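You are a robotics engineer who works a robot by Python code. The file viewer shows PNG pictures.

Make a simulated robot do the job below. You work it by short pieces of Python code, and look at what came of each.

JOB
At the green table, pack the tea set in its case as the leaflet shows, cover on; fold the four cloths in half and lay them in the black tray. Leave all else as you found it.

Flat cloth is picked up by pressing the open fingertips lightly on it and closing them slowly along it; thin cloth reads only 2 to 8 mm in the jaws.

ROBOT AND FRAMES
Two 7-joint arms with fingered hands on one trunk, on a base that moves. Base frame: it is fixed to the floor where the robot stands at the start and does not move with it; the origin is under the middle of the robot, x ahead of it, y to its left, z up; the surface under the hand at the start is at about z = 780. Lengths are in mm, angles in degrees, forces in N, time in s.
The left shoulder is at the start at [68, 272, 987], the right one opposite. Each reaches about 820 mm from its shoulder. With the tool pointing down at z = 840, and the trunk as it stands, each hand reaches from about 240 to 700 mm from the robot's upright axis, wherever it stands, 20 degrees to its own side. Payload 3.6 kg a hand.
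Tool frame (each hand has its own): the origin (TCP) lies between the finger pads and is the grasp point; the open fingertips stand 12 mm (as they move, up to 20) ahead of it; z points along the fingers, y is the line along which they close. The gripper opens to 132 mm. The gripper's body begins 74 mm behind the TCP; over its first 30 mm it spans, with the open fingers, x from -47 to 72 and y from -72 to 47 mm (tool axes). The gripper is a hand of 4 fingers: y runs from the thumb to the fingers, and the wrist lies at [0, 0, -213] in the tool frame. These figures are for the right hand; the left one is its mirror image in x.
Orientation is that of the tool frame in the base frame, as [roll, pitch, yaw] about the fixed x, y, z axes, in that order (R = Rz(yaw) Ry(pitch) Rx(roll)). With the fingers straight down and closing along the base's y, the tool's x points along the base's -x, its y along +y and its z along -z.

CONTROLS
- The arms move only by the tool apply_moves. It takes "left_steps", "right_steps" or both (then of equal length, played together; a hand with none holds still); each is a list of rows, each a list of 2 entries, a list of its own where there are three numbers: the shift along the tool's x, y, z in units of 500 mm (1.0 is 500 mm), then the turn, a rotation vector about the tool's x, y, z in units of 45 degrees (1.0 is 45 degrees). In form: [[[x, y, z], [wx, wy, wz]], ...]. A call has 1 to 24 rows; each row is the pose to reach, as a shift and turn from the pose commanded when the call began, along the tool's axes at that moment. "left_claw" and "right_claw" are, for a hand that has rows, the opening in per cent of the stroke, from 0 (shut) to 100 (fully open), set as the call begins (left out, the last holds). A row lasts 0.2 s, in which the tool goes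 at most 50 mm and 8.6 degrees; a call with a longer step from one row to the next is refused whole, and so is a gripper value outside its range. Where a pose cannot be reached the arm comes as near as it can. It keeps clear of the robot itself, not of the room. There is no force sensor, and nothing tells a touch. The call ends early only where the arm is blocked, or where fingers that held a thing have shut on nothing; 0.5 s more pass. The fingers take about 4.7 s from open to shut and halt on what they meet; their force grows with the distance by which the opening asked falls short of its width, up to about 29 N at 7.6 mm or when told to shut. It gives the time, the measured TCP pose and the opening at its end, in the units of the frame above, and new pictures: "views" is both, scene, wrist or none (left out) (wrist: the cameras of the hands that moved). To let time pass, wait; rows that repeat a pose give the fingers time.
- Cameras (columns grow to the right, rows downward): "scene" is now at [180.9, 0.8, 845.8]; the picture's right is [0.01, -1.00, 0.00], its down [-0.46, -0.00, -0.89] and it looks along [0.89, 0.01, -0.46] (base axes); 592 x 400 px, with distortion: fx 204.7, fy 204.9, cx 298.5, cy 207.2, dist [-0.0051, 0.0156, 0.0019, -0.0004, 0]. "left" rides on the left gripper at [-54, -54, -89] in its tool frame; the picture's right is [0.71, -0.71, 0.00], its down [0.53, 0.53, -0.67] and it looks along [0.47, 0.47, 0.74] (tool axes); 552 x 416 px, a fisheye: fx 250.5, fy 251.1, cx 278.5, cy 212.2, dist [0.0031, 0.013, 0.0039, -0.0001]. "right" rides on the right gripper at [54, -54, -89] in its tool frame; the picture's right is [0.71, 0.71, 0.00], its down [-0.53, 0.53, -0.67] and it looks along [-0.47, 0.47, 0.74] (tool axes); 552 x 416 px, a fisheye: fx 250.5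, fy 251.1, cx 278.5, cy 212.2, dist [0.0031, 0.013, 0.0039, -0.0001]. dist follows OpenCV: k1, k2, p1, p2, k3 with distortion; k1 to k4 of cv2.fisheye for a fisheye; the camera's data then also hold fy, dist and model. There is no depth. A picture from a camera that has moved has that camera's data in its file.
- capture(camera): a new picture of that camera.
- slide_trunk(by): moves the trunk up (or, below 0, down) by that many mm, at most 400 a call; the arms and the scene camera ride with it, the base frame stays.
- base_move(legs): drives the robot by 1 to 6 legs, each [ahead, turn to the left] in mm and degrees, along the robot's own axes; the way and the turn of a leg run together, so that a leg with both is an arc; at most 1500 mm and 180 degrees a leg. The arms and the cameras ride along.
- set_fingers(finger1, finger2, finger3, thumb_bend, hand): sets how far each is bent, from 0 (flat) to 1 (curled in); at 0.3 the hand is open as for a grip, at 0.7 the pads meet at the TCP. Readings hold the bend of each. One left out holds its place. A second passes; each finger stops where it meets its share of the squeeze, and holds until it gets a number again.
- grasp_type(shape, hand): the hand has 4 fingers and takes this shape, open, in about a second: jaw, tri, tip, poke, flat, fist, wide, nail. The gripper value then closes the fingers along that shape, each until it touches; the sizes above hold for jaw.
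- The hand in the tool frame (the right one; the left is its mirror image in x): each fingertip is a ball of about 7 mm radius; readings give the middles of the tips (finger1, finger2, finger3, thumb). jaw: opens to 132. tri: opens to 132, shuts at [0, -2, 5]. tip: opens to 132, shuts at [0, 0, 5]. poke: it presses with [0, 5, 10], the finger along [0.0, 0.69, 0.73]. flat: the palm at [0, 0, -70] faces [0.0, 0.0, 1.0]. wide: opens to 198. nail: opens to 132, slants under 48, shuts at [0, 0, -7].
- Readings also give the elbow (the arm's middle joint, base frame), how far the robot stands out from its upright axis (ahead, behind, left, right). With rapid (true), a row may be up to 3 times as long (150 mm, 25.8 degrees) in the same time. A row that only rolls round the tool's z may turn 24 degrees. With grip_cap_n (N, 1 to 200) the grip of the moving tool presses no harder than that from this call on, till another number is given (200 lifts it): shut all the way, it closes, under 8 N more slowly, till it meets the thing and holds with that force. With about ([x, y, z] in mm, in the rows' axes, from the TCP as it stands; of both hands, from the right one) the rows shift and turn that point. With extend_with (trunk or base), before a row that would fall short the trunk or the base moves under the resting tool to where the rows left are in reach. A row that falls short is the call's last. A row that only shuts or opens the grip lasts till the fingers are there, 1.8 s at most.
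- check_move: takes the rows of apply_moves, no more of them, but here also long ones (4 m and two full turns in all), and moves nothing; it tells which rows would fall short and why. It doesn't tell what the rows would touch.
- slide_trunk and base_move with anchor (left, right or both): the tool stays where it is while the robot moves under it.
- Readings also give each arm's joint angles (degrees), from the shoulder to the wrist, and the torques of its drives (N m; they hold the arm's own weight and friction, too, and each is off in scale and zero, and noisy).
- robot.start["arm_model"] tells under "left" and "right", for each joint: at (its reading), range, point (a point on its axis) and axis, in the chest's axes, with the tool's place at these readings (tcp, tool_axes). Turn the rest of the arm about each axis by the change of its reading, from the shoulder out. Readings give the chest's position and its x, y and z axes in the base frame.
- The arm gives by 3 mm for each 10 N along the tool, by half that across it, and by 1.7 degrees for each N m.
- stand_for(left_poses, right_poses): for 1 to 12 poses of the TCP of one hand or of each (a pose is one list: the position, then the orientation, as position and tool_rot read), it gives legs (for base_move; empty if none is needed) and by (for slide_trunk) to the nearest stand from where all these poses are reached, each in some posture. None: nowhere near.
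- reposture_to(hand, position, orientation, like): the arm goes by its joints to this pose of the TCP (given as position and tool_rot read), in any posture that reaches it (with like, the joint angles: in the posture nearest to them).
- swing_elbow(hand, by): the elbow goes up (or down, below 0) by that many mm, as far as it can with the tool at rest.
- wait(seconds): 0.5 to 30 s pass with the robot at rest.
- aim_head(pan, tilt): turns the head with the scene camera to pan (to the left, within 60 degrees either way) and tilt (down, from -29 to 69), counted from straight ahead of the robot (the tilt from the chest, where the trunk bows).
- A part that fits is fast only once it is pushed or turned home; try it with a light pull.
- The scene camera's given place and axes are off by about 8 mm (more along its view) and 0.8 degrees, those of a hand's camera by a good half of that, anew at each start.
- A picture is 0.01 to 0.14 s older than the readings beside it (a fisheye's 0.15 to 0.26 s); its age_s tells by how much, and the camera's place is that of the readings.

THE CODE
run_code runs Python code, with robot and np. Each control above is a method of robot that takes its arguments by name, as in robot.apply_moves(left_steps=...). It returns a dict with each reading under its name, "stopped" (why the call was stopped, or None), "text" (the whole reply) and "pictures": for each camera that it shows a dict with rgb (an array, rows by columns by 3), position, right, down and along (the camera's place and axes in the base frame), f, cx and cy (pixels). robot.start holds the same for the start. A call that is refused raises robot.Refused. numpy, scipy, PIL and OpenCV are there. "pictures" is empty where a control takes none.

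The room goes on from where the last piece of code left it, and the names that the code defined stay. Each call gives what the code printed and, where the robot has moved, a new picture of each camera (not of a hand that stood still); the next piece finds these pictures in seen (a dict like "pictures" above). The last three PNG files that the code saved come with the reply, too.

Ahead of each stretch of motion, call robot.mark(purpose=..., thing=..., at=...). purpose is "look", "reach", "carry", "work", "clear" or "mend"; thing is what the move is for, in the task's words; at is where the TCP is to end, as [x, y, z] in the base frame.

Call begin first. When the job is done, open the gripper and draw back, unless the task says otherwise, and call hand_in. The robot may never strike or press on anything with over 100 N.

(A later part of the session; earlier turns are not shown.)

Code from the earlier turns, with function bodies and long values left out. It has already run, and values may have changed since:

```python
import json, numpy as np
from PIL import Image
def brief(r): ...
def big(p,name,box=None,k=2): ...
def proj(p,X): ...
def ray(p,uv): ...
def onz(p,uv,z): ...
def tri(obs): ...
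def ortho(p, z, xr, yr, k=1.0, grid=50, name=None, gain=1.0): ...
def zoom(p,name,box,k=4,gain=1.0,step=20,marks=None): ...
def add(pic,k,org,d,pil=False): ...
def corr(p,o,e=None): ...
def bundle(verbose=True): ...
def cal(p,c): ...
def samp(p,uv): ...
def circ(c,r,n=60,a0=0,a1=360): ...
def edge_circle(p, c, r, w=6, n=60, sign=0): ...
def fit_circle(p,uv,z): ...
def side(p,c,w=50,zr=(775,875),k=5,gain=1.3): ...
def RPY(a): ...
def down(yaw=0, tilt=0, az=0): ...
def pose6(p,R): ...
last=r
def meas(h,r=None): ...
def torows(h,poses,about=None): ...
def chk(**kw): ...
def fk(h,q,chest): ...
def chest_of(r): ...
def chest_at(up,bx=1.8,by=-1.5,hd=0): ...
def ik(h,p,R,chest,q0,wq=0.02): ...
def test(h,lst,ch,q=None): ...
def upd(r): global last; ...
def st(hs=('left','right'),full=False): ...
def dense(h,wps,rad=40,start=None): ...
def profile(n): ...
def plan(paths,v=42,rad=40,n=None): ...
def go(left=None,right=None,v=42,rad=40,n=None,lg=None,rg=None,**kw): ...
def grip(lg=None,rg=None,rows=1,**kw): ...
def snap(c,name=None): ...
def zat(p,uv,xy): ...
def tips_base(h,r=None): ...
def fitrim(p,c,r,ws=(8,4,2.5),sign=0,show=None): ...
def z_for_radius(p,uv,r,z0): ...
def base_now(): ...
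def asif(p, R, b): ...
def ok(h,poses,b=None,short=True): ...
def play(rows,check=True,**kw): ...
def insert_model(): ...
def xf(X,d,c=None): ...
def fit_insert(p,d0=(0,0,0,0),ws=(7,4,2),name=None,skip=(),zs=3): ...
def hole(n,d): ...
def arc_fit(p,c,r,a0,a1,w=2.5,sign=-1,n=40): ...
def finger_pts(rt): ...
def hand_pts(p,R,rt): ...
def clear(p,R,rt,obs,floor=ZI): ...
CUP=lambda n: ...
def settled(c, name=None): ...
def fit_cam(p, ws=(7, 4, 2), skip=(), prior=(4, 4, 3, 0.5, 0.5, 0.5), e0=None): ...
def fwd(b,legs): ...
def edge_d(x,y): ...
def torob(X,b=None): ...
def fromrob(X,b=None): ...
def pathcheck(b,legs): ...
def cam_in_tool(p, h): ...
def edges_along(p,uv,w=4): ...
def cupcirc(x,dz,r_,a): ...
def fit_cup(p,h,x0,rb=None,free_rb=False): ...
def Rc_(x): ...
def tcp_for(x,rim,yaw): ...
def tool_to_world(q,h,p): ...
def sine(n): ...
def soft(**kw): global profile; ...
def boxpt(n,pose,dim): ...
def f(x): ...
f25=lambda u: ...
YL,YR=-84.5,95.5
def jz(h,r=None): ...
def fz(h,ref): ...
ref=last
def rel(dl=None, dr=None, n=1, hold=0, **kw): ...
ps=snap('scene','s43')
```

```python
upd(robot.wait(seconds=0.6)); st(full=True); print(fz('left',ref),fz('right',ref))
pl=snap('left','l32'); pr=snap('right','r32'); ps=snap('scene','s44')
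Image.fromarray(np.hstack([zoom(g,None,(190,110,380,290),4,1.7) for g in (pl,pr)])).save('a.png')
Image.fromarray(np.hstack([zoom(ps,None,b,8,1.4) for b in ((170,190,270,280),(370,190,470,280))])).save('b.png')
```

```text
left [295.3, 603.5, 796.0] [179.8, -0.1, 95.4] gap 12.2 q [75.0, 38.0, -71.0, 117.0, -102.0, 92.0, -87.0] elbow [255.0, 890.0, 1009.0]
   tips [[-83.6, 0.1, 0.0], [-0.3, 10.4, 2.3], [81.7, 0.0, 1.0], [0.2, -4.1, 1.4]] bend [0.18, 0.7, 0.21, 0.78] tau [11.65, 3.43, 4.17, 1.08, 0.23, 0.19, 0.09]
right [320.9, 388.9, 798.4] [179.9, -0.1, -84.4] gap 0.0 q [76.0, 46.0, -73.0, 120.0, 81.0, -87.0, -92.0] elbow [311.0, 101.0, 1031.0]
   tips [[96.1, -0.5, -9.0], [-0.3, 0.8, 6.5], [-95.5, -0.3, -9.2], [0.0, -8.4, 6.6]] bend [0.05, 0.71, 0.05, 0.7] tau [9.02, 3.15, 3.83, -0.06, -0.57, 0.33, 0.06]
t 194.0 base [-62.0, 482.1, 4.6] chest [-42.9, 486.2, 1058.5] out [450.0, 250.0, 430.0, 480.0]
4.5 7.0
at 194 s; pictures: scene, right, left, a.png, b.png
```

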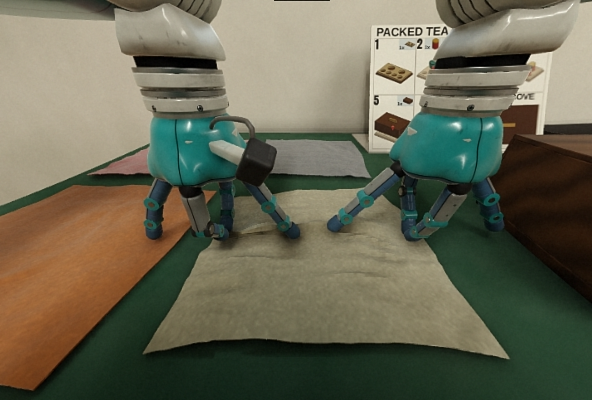

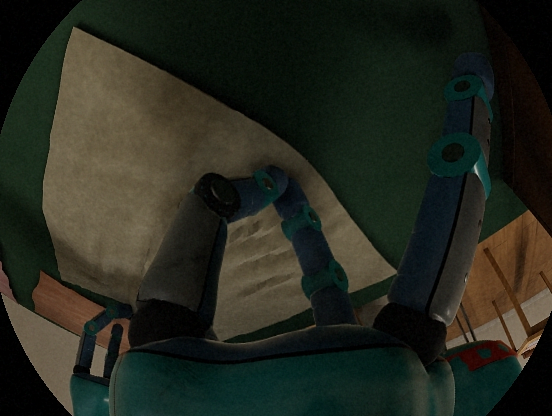

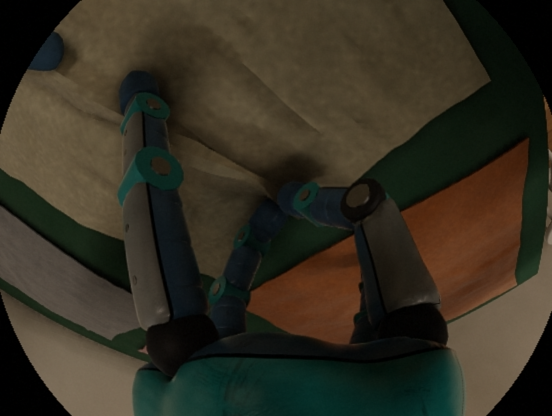

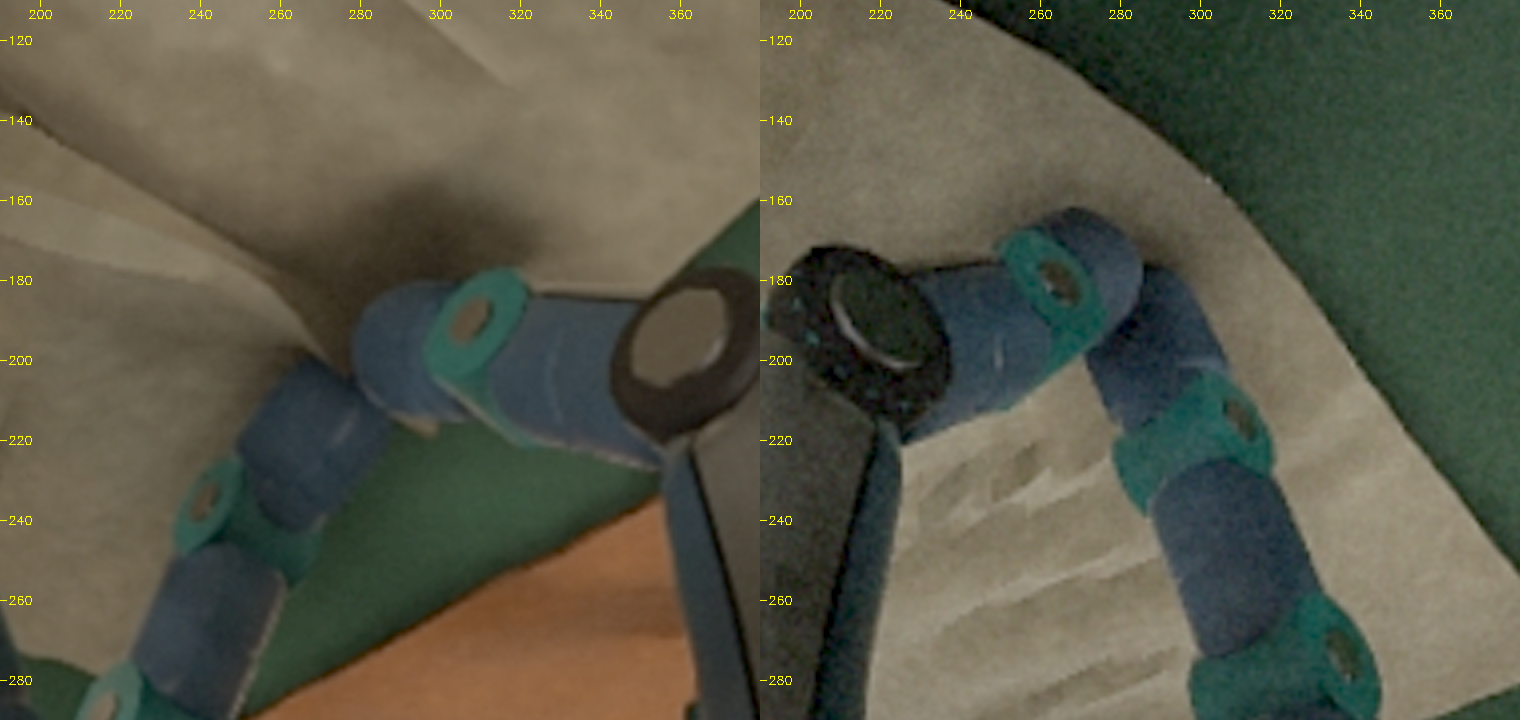

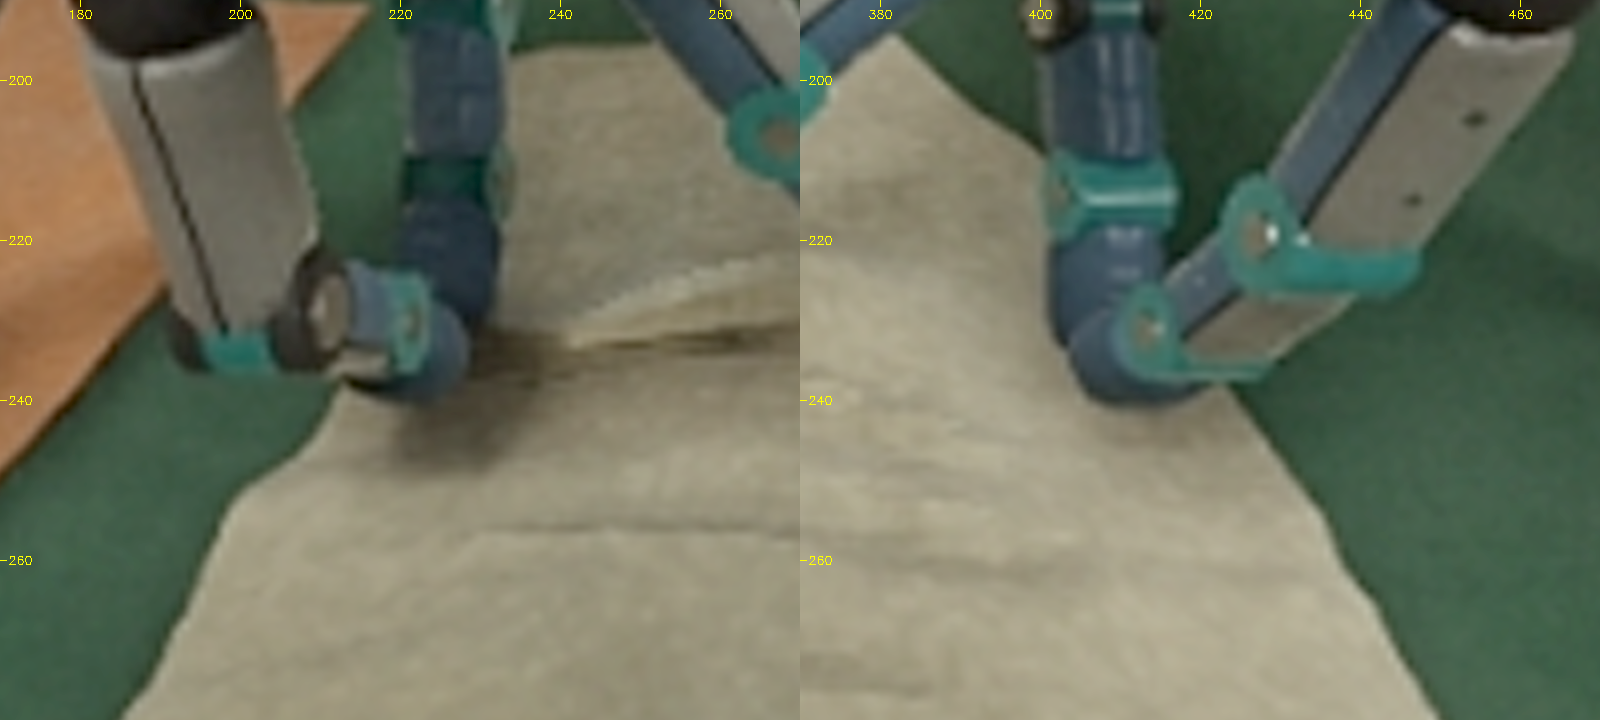

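```python
robot.mark(purpose="mend",thing="cream cloth",at=[321,389,808])
rel([0,0,14],[0,0,14],n=2,hold=1); st(full=True)
pl=snap('left','l33'); pr=snap('right','r33'); ps=snap('scene','s45')
Image.fromarray(np.hstack([zoom(g,None,(190,110,380,290),4,1.7) for g in (pl,pr)])).save('a.png')
zoom(ps,'b.png',(100,130,540,380),3.4,1.3);
```

```text
left [295.3, 604.4, 808.8] [179.9, -0.1, 95.4] gap 12.0 q [76.0, 38.0, -70.0, 117.0, -100.0, 93.0, -86.0] elbow [256.0, 891.0, 1016.0]
   tips [[-82.5, -0.8, 1.0], [-0.3, 10.4, 2.3], [76.1, 0.0, 3.9], [0.1, -2.5, 1.4]] bend [0.19, 0.7, 0.27, 0.68] tau [12.77, 2.61, 5.54, 0.86, 0.03, -0.04, 0.02]
right [321.4, 389.1, 807.8] [179.8, -0.1, -84.4] gap 0.0 q [77.0, 46.0, -72.0, 120.0, 82.0, -88.0, -92.0] elbow [311.0, 100.0, 1036.0]
   tips [[75.0, 0.3, 4.0], [0.2, 3.6, 5.3], [-73.5, 0.0, 5.1], [-0.1, -1.7, 3.2]] bend [0.28, 0.7, 0.3, 0.73] tau [11.78, 3.96, 5.81, 0.59, 0.04, 0.03, 0.03]
t 195.5 base [-61.9, 482.1, 4.6] chest [-42.2, 486.3, 1058.4] out [450.0, 250.0, 440.0, 480.0]
at 195 s; pictures: scene, right, left, a.png, b.png
```

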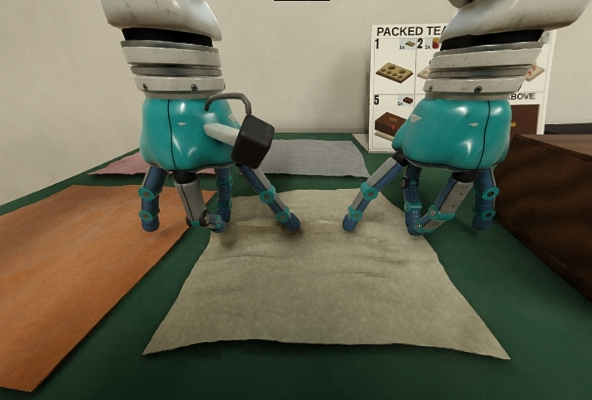

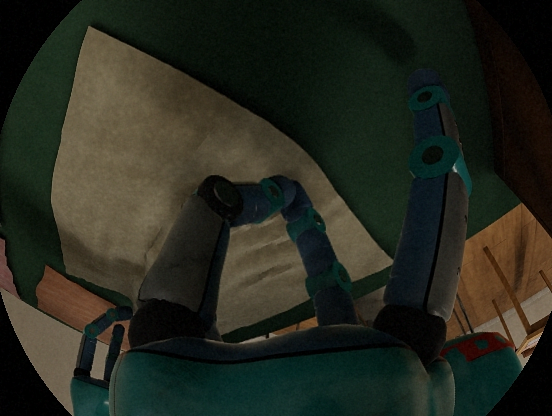

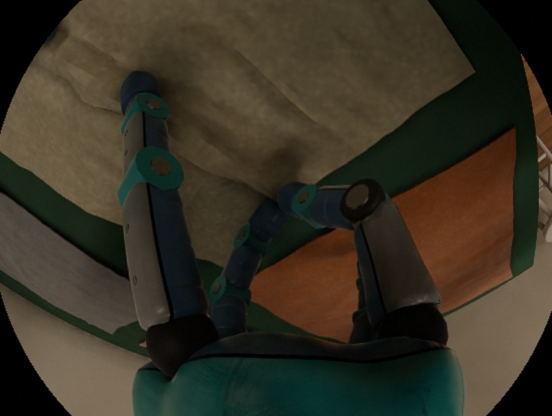

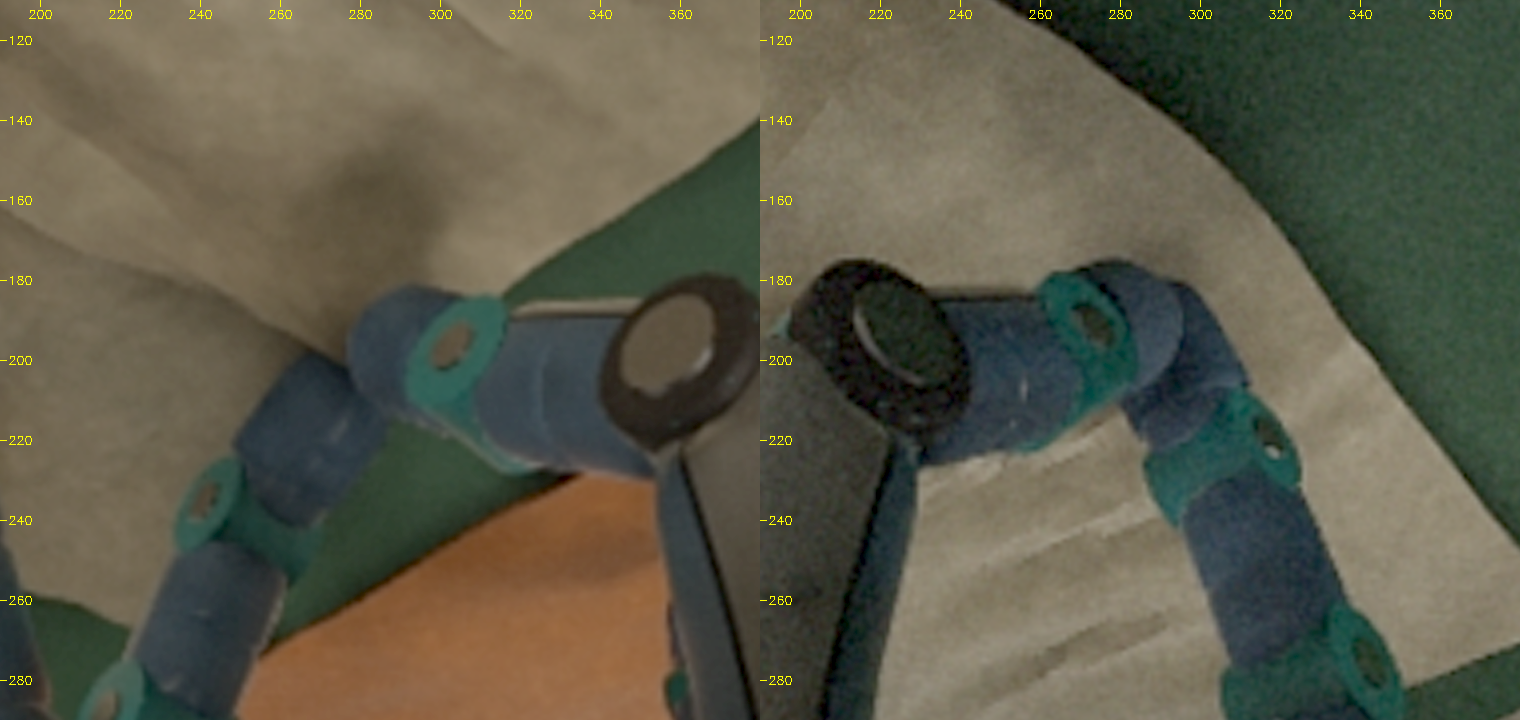

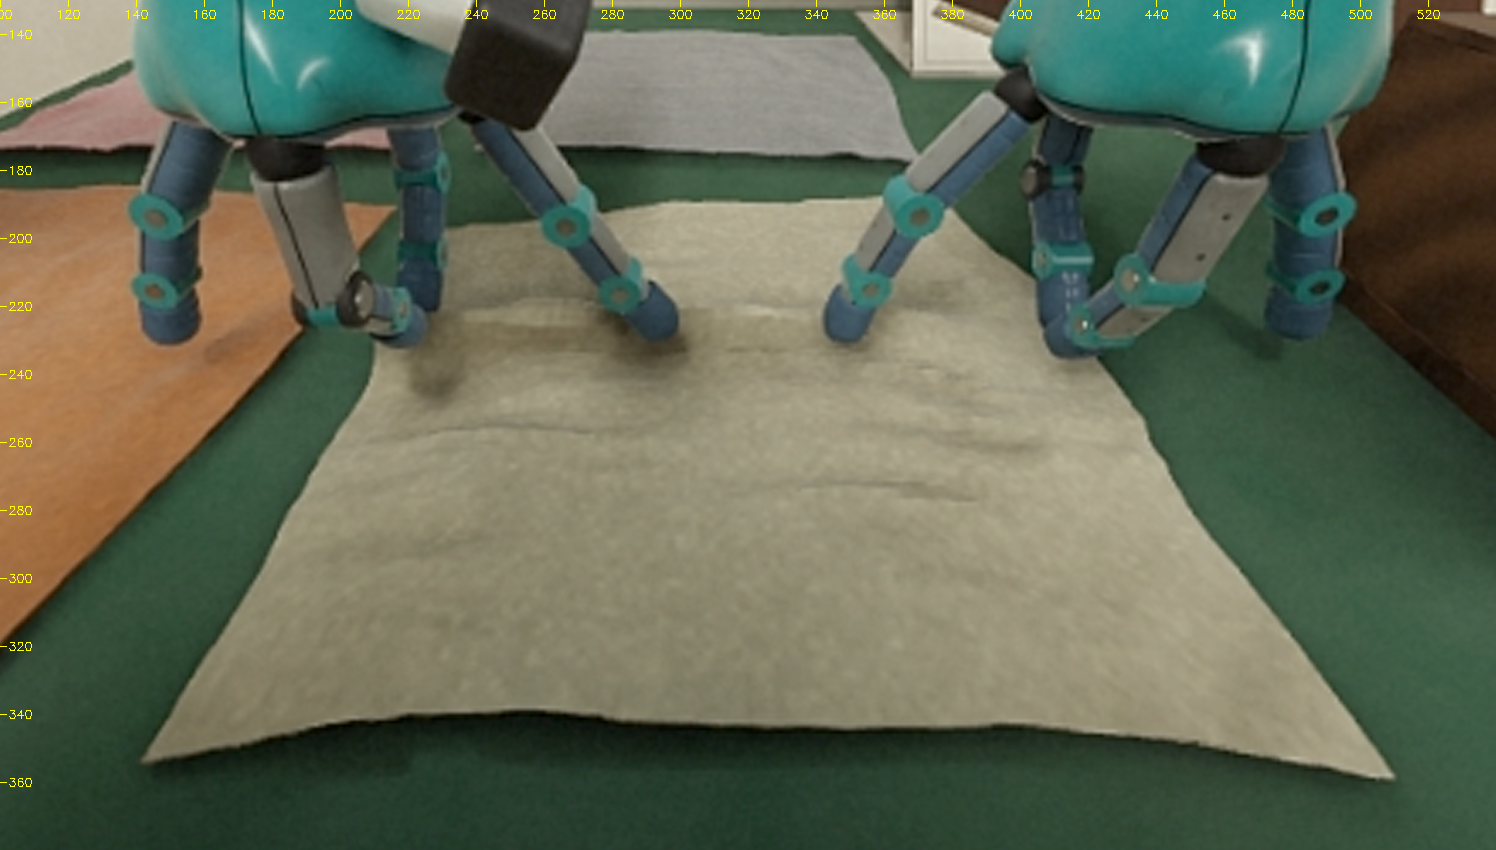

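```python
robot.mark(purpose="work",thing="cream cloth",at=[321,389,838])
rel([0,0,28],[0,0,28],n=3,hold=1); st(full=True)
pl=snap('left','l34'); pr=snap('right','r34'); ps=snap('scene','s46')
zoom(ps,'b.png',(100,130,540,380),3.4,1.3);
```

```text
left [294.9, 603.8, 836.5] [179.9, -0.1, 95.4] gap 12.0 q [79.0, 39.0, -67.0, 118.0, -96.0, 95.0, -86.0] elbow [259.0, 890.0, 1032.0]
   tips [[-82.5, -0.8, 1.0], [-0.3, 10.4, 2.3], [76.1, 0.0, 3.9], [0.1, -2.5, 1.4]] bend [0.19, 0.7, 0.27, 0.68] tau [13.09, 3.13, 5.52, 0.48, 0.02, 0.01, 0.02]
right [321.5, 388.9, 835.4] [179.8, -0.1, -84.4] gap 0.3 q [80.0, 47.0, -70.0, 120.0, 86.0, -90.0, -92.0] elbow [313.0, 100.0, 1052.0]
   tips [[85.7, 0.2, -1.1], [0.4, 3.9, 5.2], [-85.8, 0.2, -0.5], [-0.1, -5.5, 3.1]] bend [0.17, 0.71, 0.17, 0.69] tau [11.38, 3.87, 5.86, 0.31, 0.04, 0.06, 0.04]
t 196.8 base [-61.9, 482.1, 4.6] chest [-42.1, 486.3, 1058.5] out [450.0, 250.0, 440.0, 470.0]
at 197 s; pictures: scene, right, left, b.png
```

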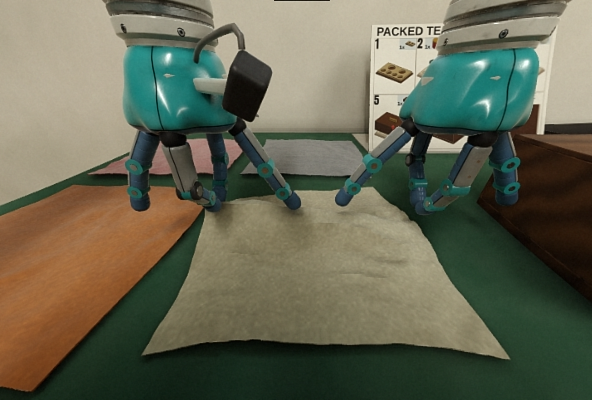

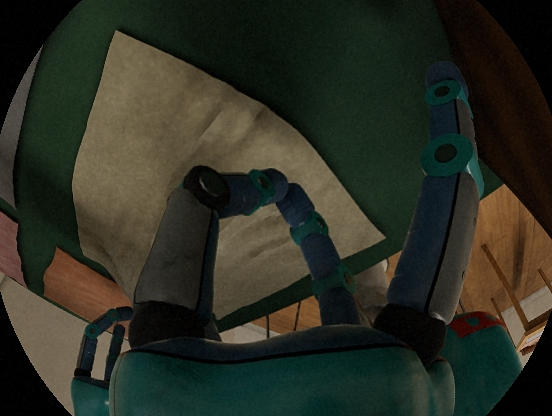

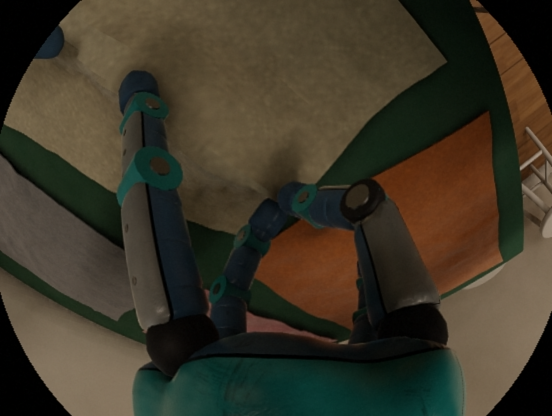

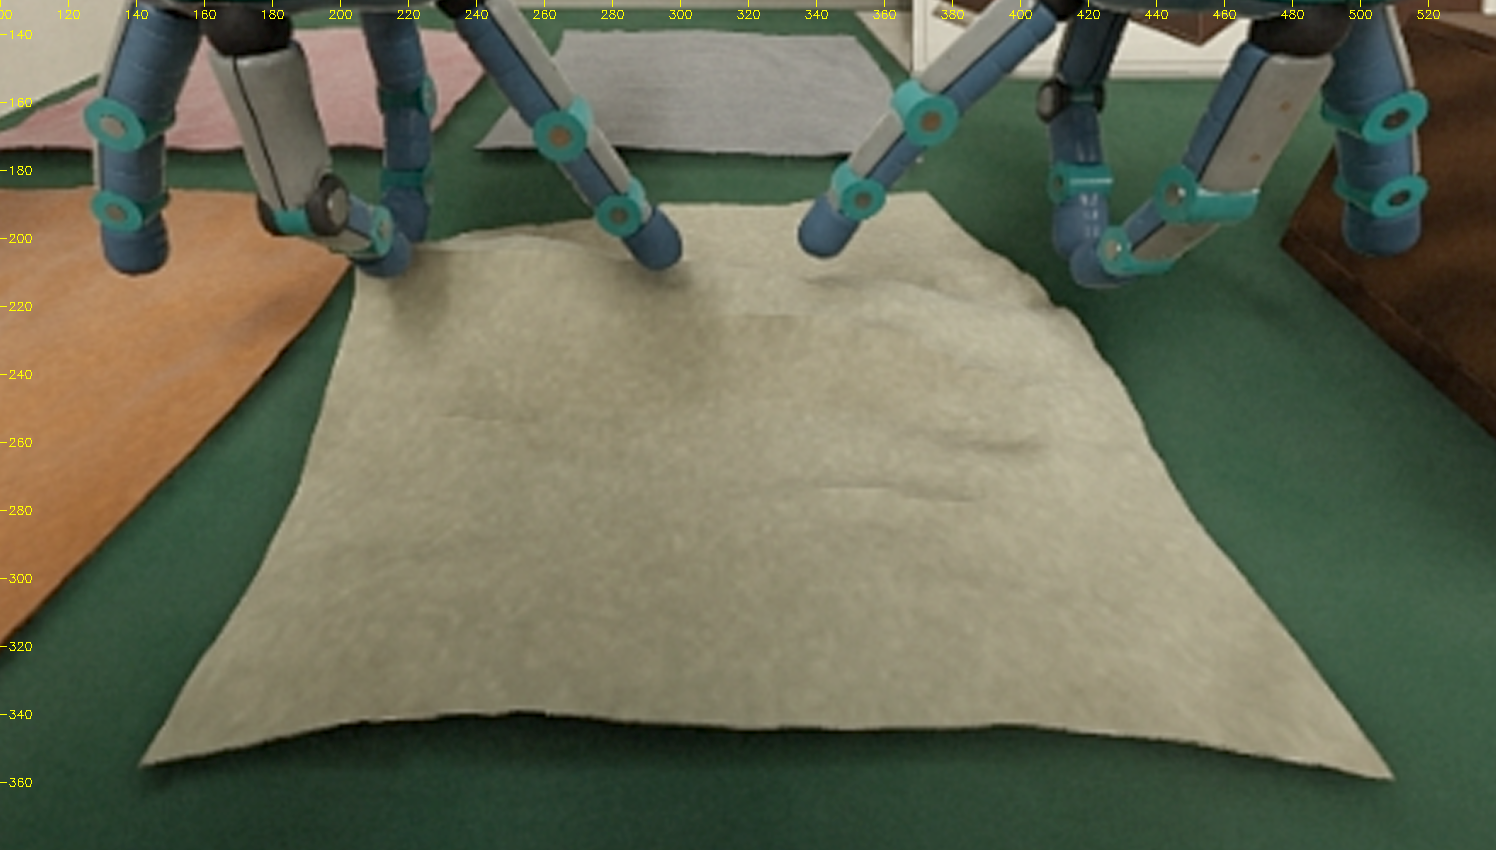

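```python
A,B=onz(ps,(509.5,359),788),onz(ps,(373,186.5),788); print(A,B,(A+B)/2)
A2,B2=onz(pr,(385,238.5),787),onz(pr,(116,30),787); print(A2,B2,(A2+B2)/2)
ortho(pr,790,(200,440),(340,580),3.5,grid=20,gain=1.7,name='a.png')
robot.mark(purpose="mend",thing="cream cloth",at=[321,391,796])
grip(rg=78); st(('right',),True)
```

```text
[194.04677595 366.31120207 788.        ] [441.01220146 402.64929889 788.        ] [317.52948871 384.48025048 788.        ]
[201.78511383 370.70259681 787.        ] [445.56590876 406.77742021 787.        ] [323.67551129 388.74000851 787.        ]
right [321.6, 388.9, 835.9] [179.8, -0.1, -84.4] gap 79.8 q [80.0, 47.0, -70.0, 120.0, 86.0, -90.0, -92.0] elbow [313.0, 100.0, 1053.0]
   tips [[96.3, -0.2, -9.1], [0.3, 47.6, 5.2], [-89.7, 0.2, -3.0], [-0.9, -46.6, 5.3]] bend [0.06, 0.46, 0.11, 0.45] tau [11.59, 3.96, 5.92, 0.44, 0.06, 0.01, 0.04]
t 198.1 base [-61.9, 482.1, 4.6] chest [-42.1, 486.3, 1058.5] out [450.0, 250.0, 440.0, 480.0]
at 198 s; pictures: scene, right, a.png
```

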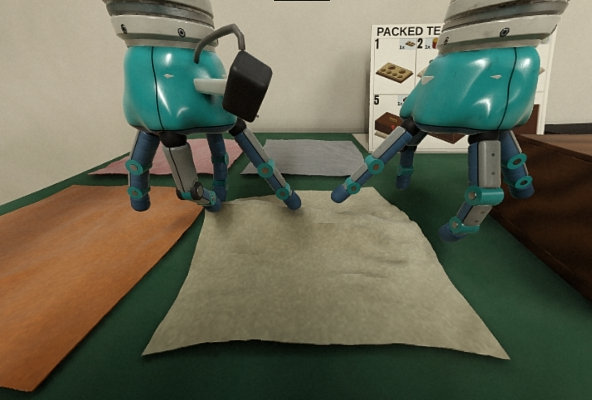

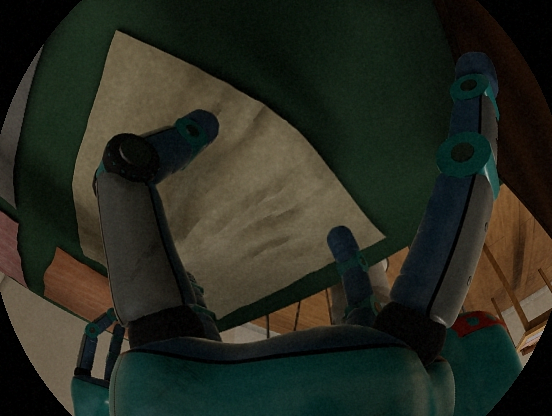

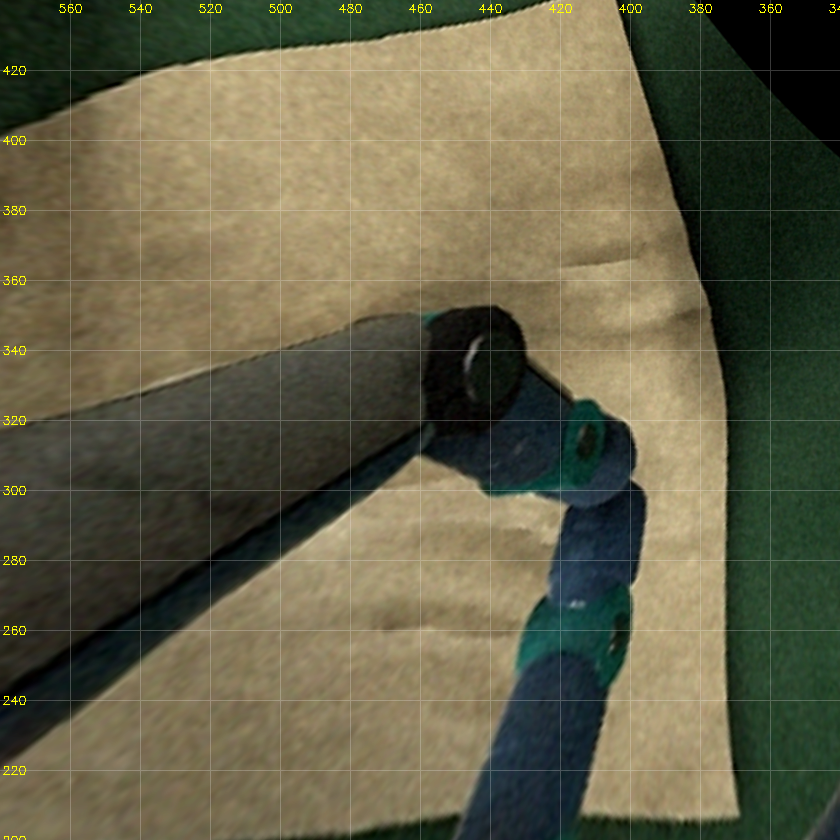

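```python
YR2=97
go(left=[([295,604,815],down(YL))],right=[([323.5,393.5,803],down(YR2))],v=12)
ref=last
go(right=[([323.5,393.5,795],down(YR2))],n=3,hold=0); st(('right',),True); print(fz('right',ref))
def look(tag='a'):
    pl=snap('left'); pr=snap('right'); ps=snap('scene')
    Image.fromarray(np.hstack([zoom(g,None,(170,90,400,300),3.3,1.7) for g in (pl,pr)])).save(tag+'.png')
    return pl,pr,ps
rel(None,[0,0,-1],n=2,hold=4,right_claw=44/1.32,grip_cap_n=7); st(('right',),True); print(fz('right',ref))
pl,pr,ps=look(); zoom(ps,'b.png',(300,150,520,300),6,1.3);
```

```text
right [323.8, 393.9, 796.4] [-180.0, -0.1, -83.2] gap 78.5 q [76.0, 45.0, -73.0, 118.0, 80.0, -88.0, -93.0] elbow [312.0, 106.0, 1029.0]
   tips [[96.3, -0.2, -9.1], [0.2, 46.1, 5.0], [-89.7, 0.2, -3.0], [-0.1, -45.6, 5.1]] bend [0.06, 0.46, 0.11, 0.45] tau [10.88, 3.24, 5.98, 0.52, 0.12, 0.12, 0.11]
t 200.4 base [-61.9, 482.1, 4.6] chest [-42.2, 486.3, 1058.5] out [450.0, 250.0, 440.0, 470.0]
2.2
STOPPED: stopped in row 4 (right hand): the held thing left the tool; the commanded pose is now the measured one
right [323.4, 393.7, 795.6] [-179.9, -0.1, -83.3] gap 43.8 q [76.0, 45.0, -73.0, 119.0, 80.0, -88.0, -93.0] elbow [312.0, 105.0, 1029.0]
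   tips [[93.8, 0.6, -7.2], [0.3, 26.8, 5.0], [-96.2, 0.4, -8.9], [0.7, -28.0, 4.7]] bend [0.07, 0.58, 0.06, 0.57] tau [10.94, 4.05, 5.05, 0.64, -0.02, 0.04, 0.04]
t 202.3 base [-61.9, 482.1, 4.6] chest [-42.3, 486.4, 1058.5] out [450.0, 250.0, 440.0, 470.0]
3.3
at 203 s; pictures: scene, right, left, a.png, b.png
```

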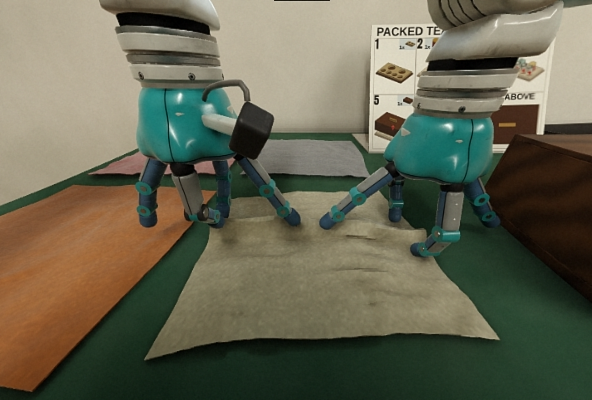

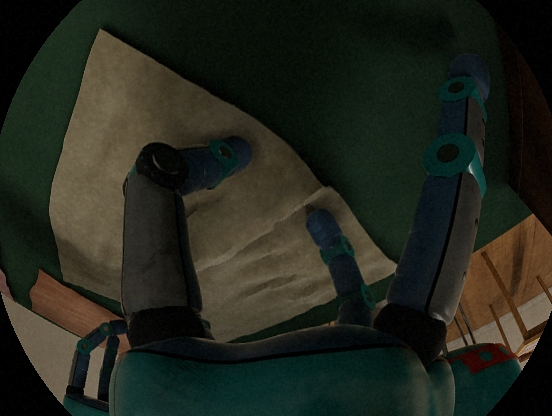

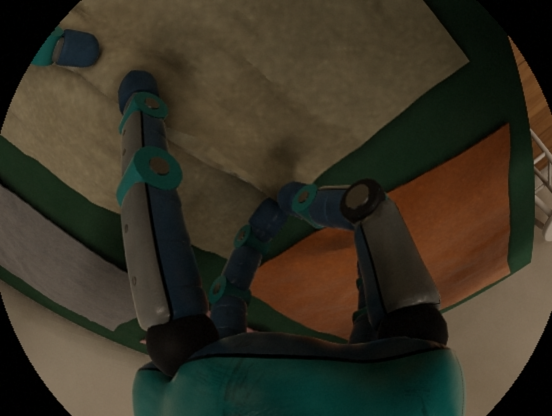

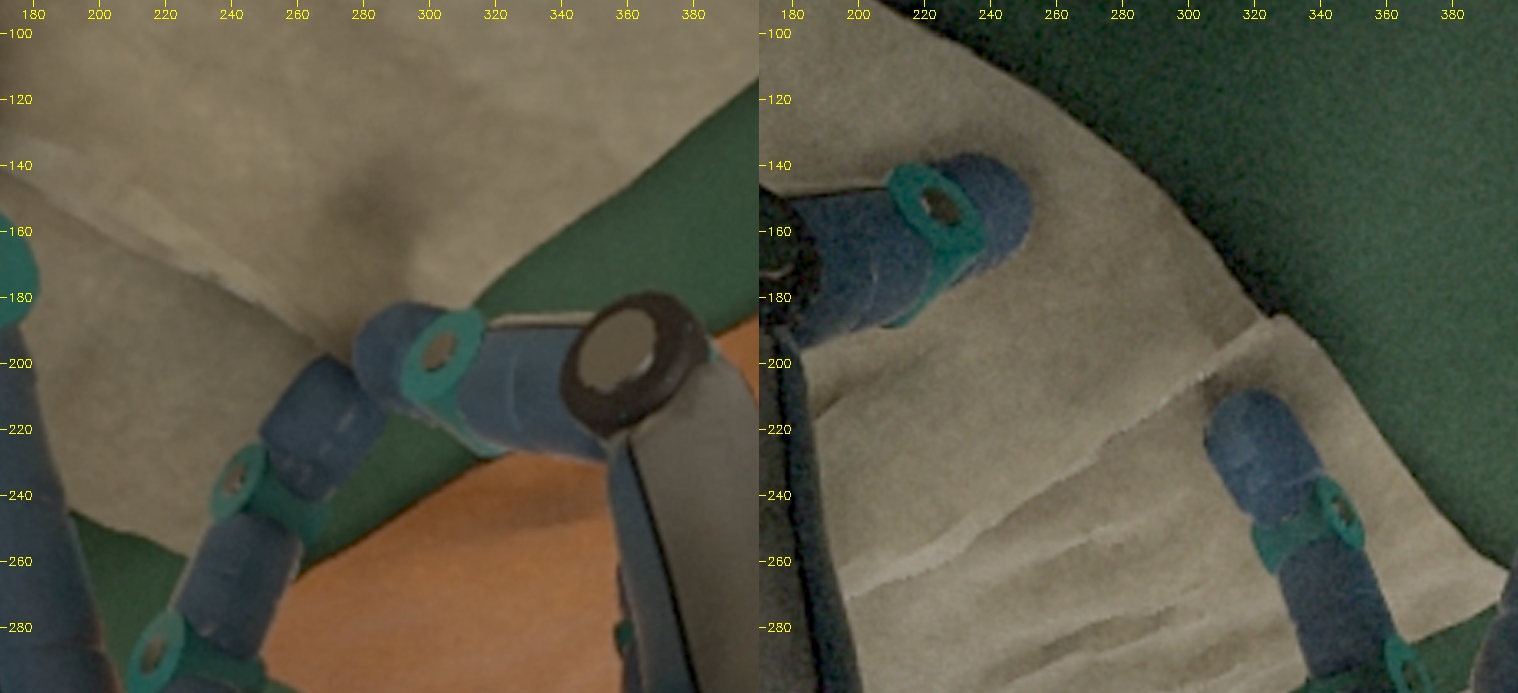

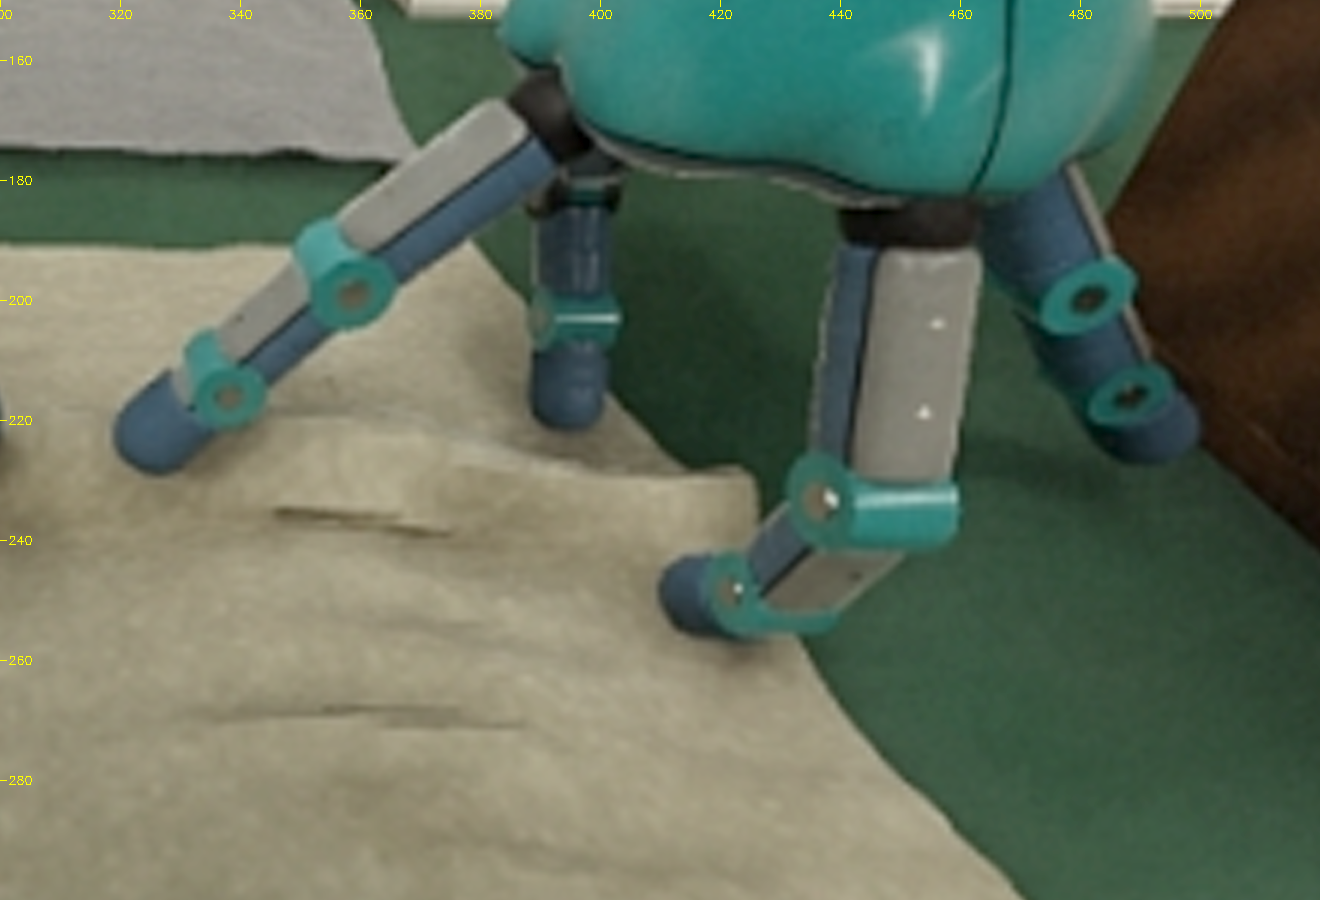

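```python
rel(None,[0,0,-1],n=1,hold=8,right_claw=0,grip_cap_n=7); st(('right',),True); print(fz('right',ref))
upd(robot.wait(seconds=0.5)); st(('right',),True); print(fz('right',ref))
pl,pr,ps=look(); zoom(ps,'b.png',(300,150,520,300),6,1.3);
```

```text
STOPPED: stopped in row 9 (right hand): the held thing left the tool; the commanded pose is now the measured one
right [322.9, 394.0, 798.0] [-179.9, -0.1, -83.4] gap 0.0 q [76.0, 45.0, -73.0, 119.0, 80.0, -88.0, -93.0] elbow [312.0, 106.0, 1030.0]
   tips [[97.3, -0.1, -10.6], [-0.1, 10.0, 7.0], [-96.2, 0.4, -8.9], [-0.9, -7.0, 7.7]] bend [0.04, 0.67, 0.05, 0.7] tau [9.82, 3.61, 4.2, 0.65, 0.21, 0.15, 0.02]
t 205.6 base [-61.9, 482.1, 4.6] chest [-42.6, 486.3, 1058.5] out [450.0, 250.0, 440.0, 470.0]
6.5
right [323.0, 394.2, 797.4] [180.0, -0.1, -83.3] gap 0.0 q [76.0, 44.0, -73.0, 118.0, 80.0, -88.0, -93.0] elbow [312.0, 106.0, 1029.0]
   tips [[88.9, 0.3, -3.9], [0.1, 7.1, 5.2], [-90.3, -0.4, -4.5], [-0.2, -5.8, 6.7]] bend [0.13, 0.69, 0.13, 0.7] tau [10.76, 3.75, 4.96, 0.36, -0.26, 0.11, 0.04]
t 206.2 base [-61.9, 482.1, 4.6] chest [-42.5, 486.3, 1058.5] out [450.0, 250.0, 440.0, 470.0]
3.8
at 206 s; pictures: scene, right, a.png, b.png
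```

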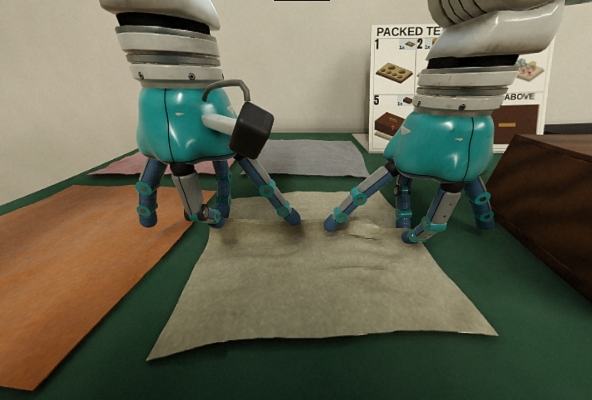

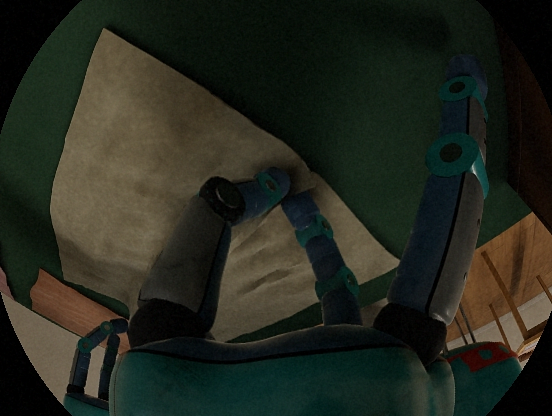

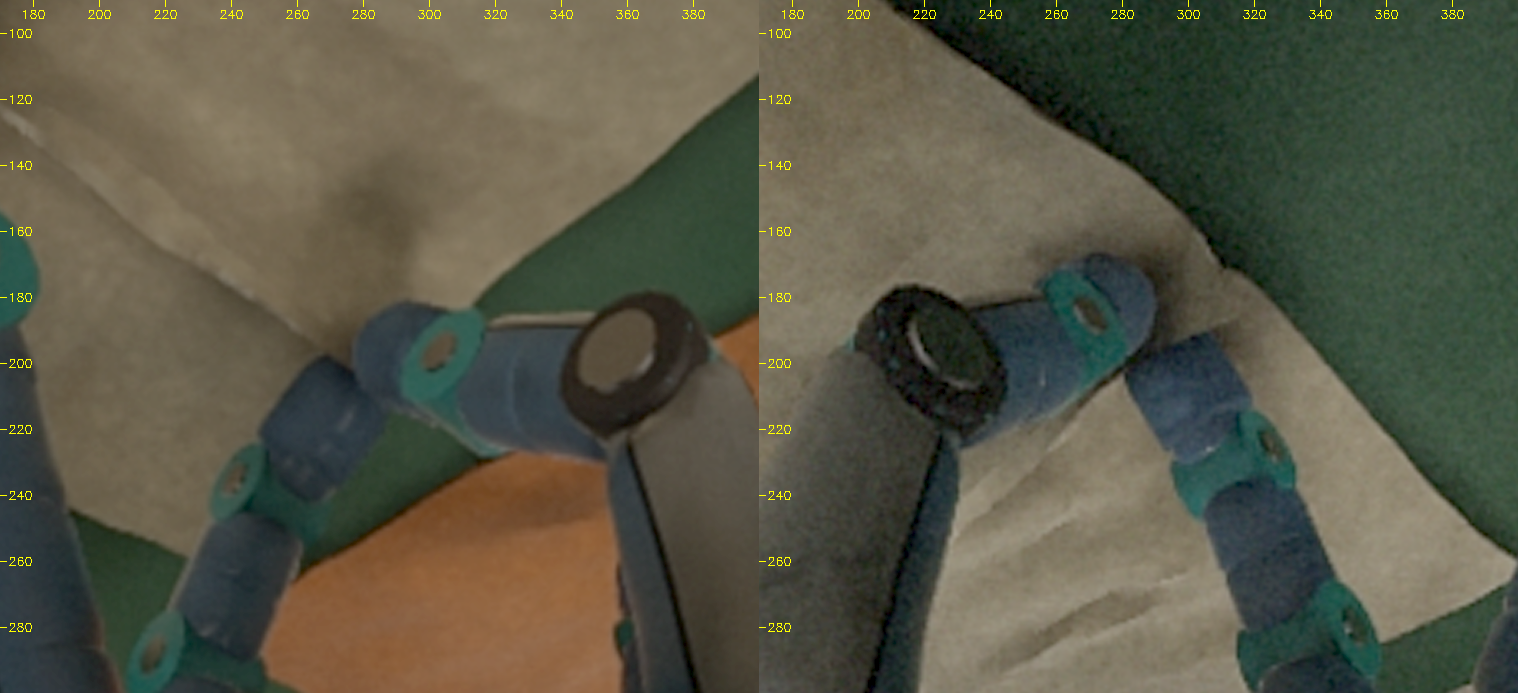

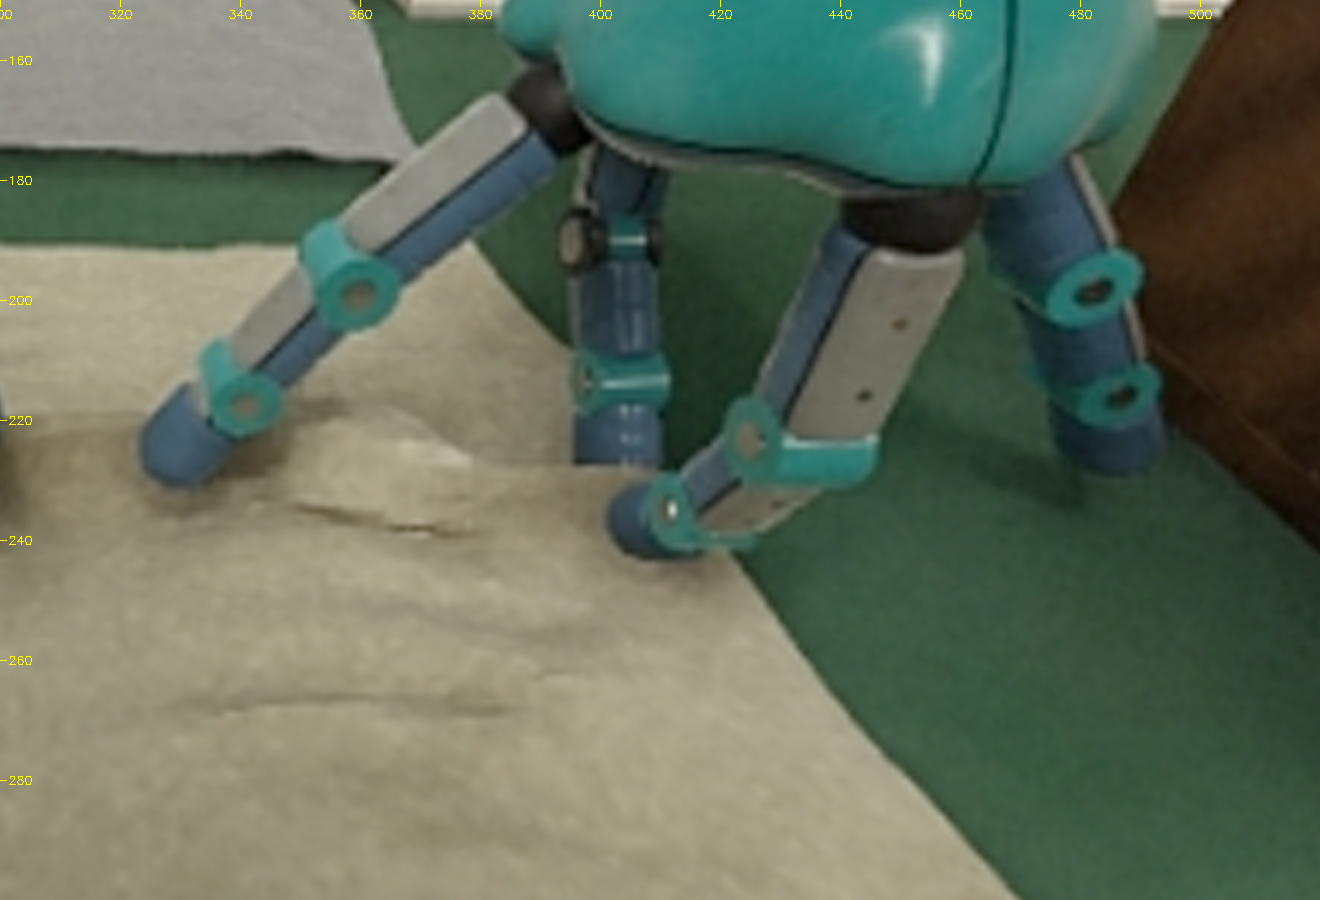

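```python
robot.mark(purpose="work",thing="cream cloth",at=[321,392,840])
soft(left=[([295,604,840],down(YL))],right=[([322,393,840],down(YR2))],v=9,hold=1); st(full=True)
pl,pr,ps=look(); zoom(ps,'b.png',(100,130,540,380),3.4,1.3);
```

```text
left [295.2, 603.9, 840.2] [179.9, -0.1, 95.4] gap 12.0 q [79.0, 39.0, -67.0, 118.0, -96.0, 95.0, -86.0] elbow [259.0, 890.0, 1034.0]
   tips [[-82.6, 0.2, 0.4], [-0.3, 10.4, 2.3], [76.1, 0.0, 3.9], [0.1, -2.5, 1.4]] bend [0.19, 0.7, 0.27, 0.68] tau [13.1, 3.55, 5.38, 0.49, 0.08, 0.03, 0.04]
right [322.3, 392.4, 838.2] [180.0, -0.1, -83.3] gap 0.0 q [80.0, 46.0, -70.0, 120.0, 86.0, -90.0, -92.0] elbow [314.0, 103.0, 1053.0]
   tips [[75.9, 0.2, 3.2], [0.1, 7.1, 5.2], [-74.9, -0.6, 4.0], [-0.2, -5.8, 6.7]] bend [0.27, 0.69, 0.28, 0.7] tau [11.8, 3.54, 5.99, 0.27, 0.05, -0.01, 0.05]
t 207.9 base [-61.9, 482.1, 4.6] chest [-42.1, 486.4, 1058.5] out [450.0, 250.0, 440.0, 470.0]
at 208 s; pictures: scene, right, left, a.png, b.png
```

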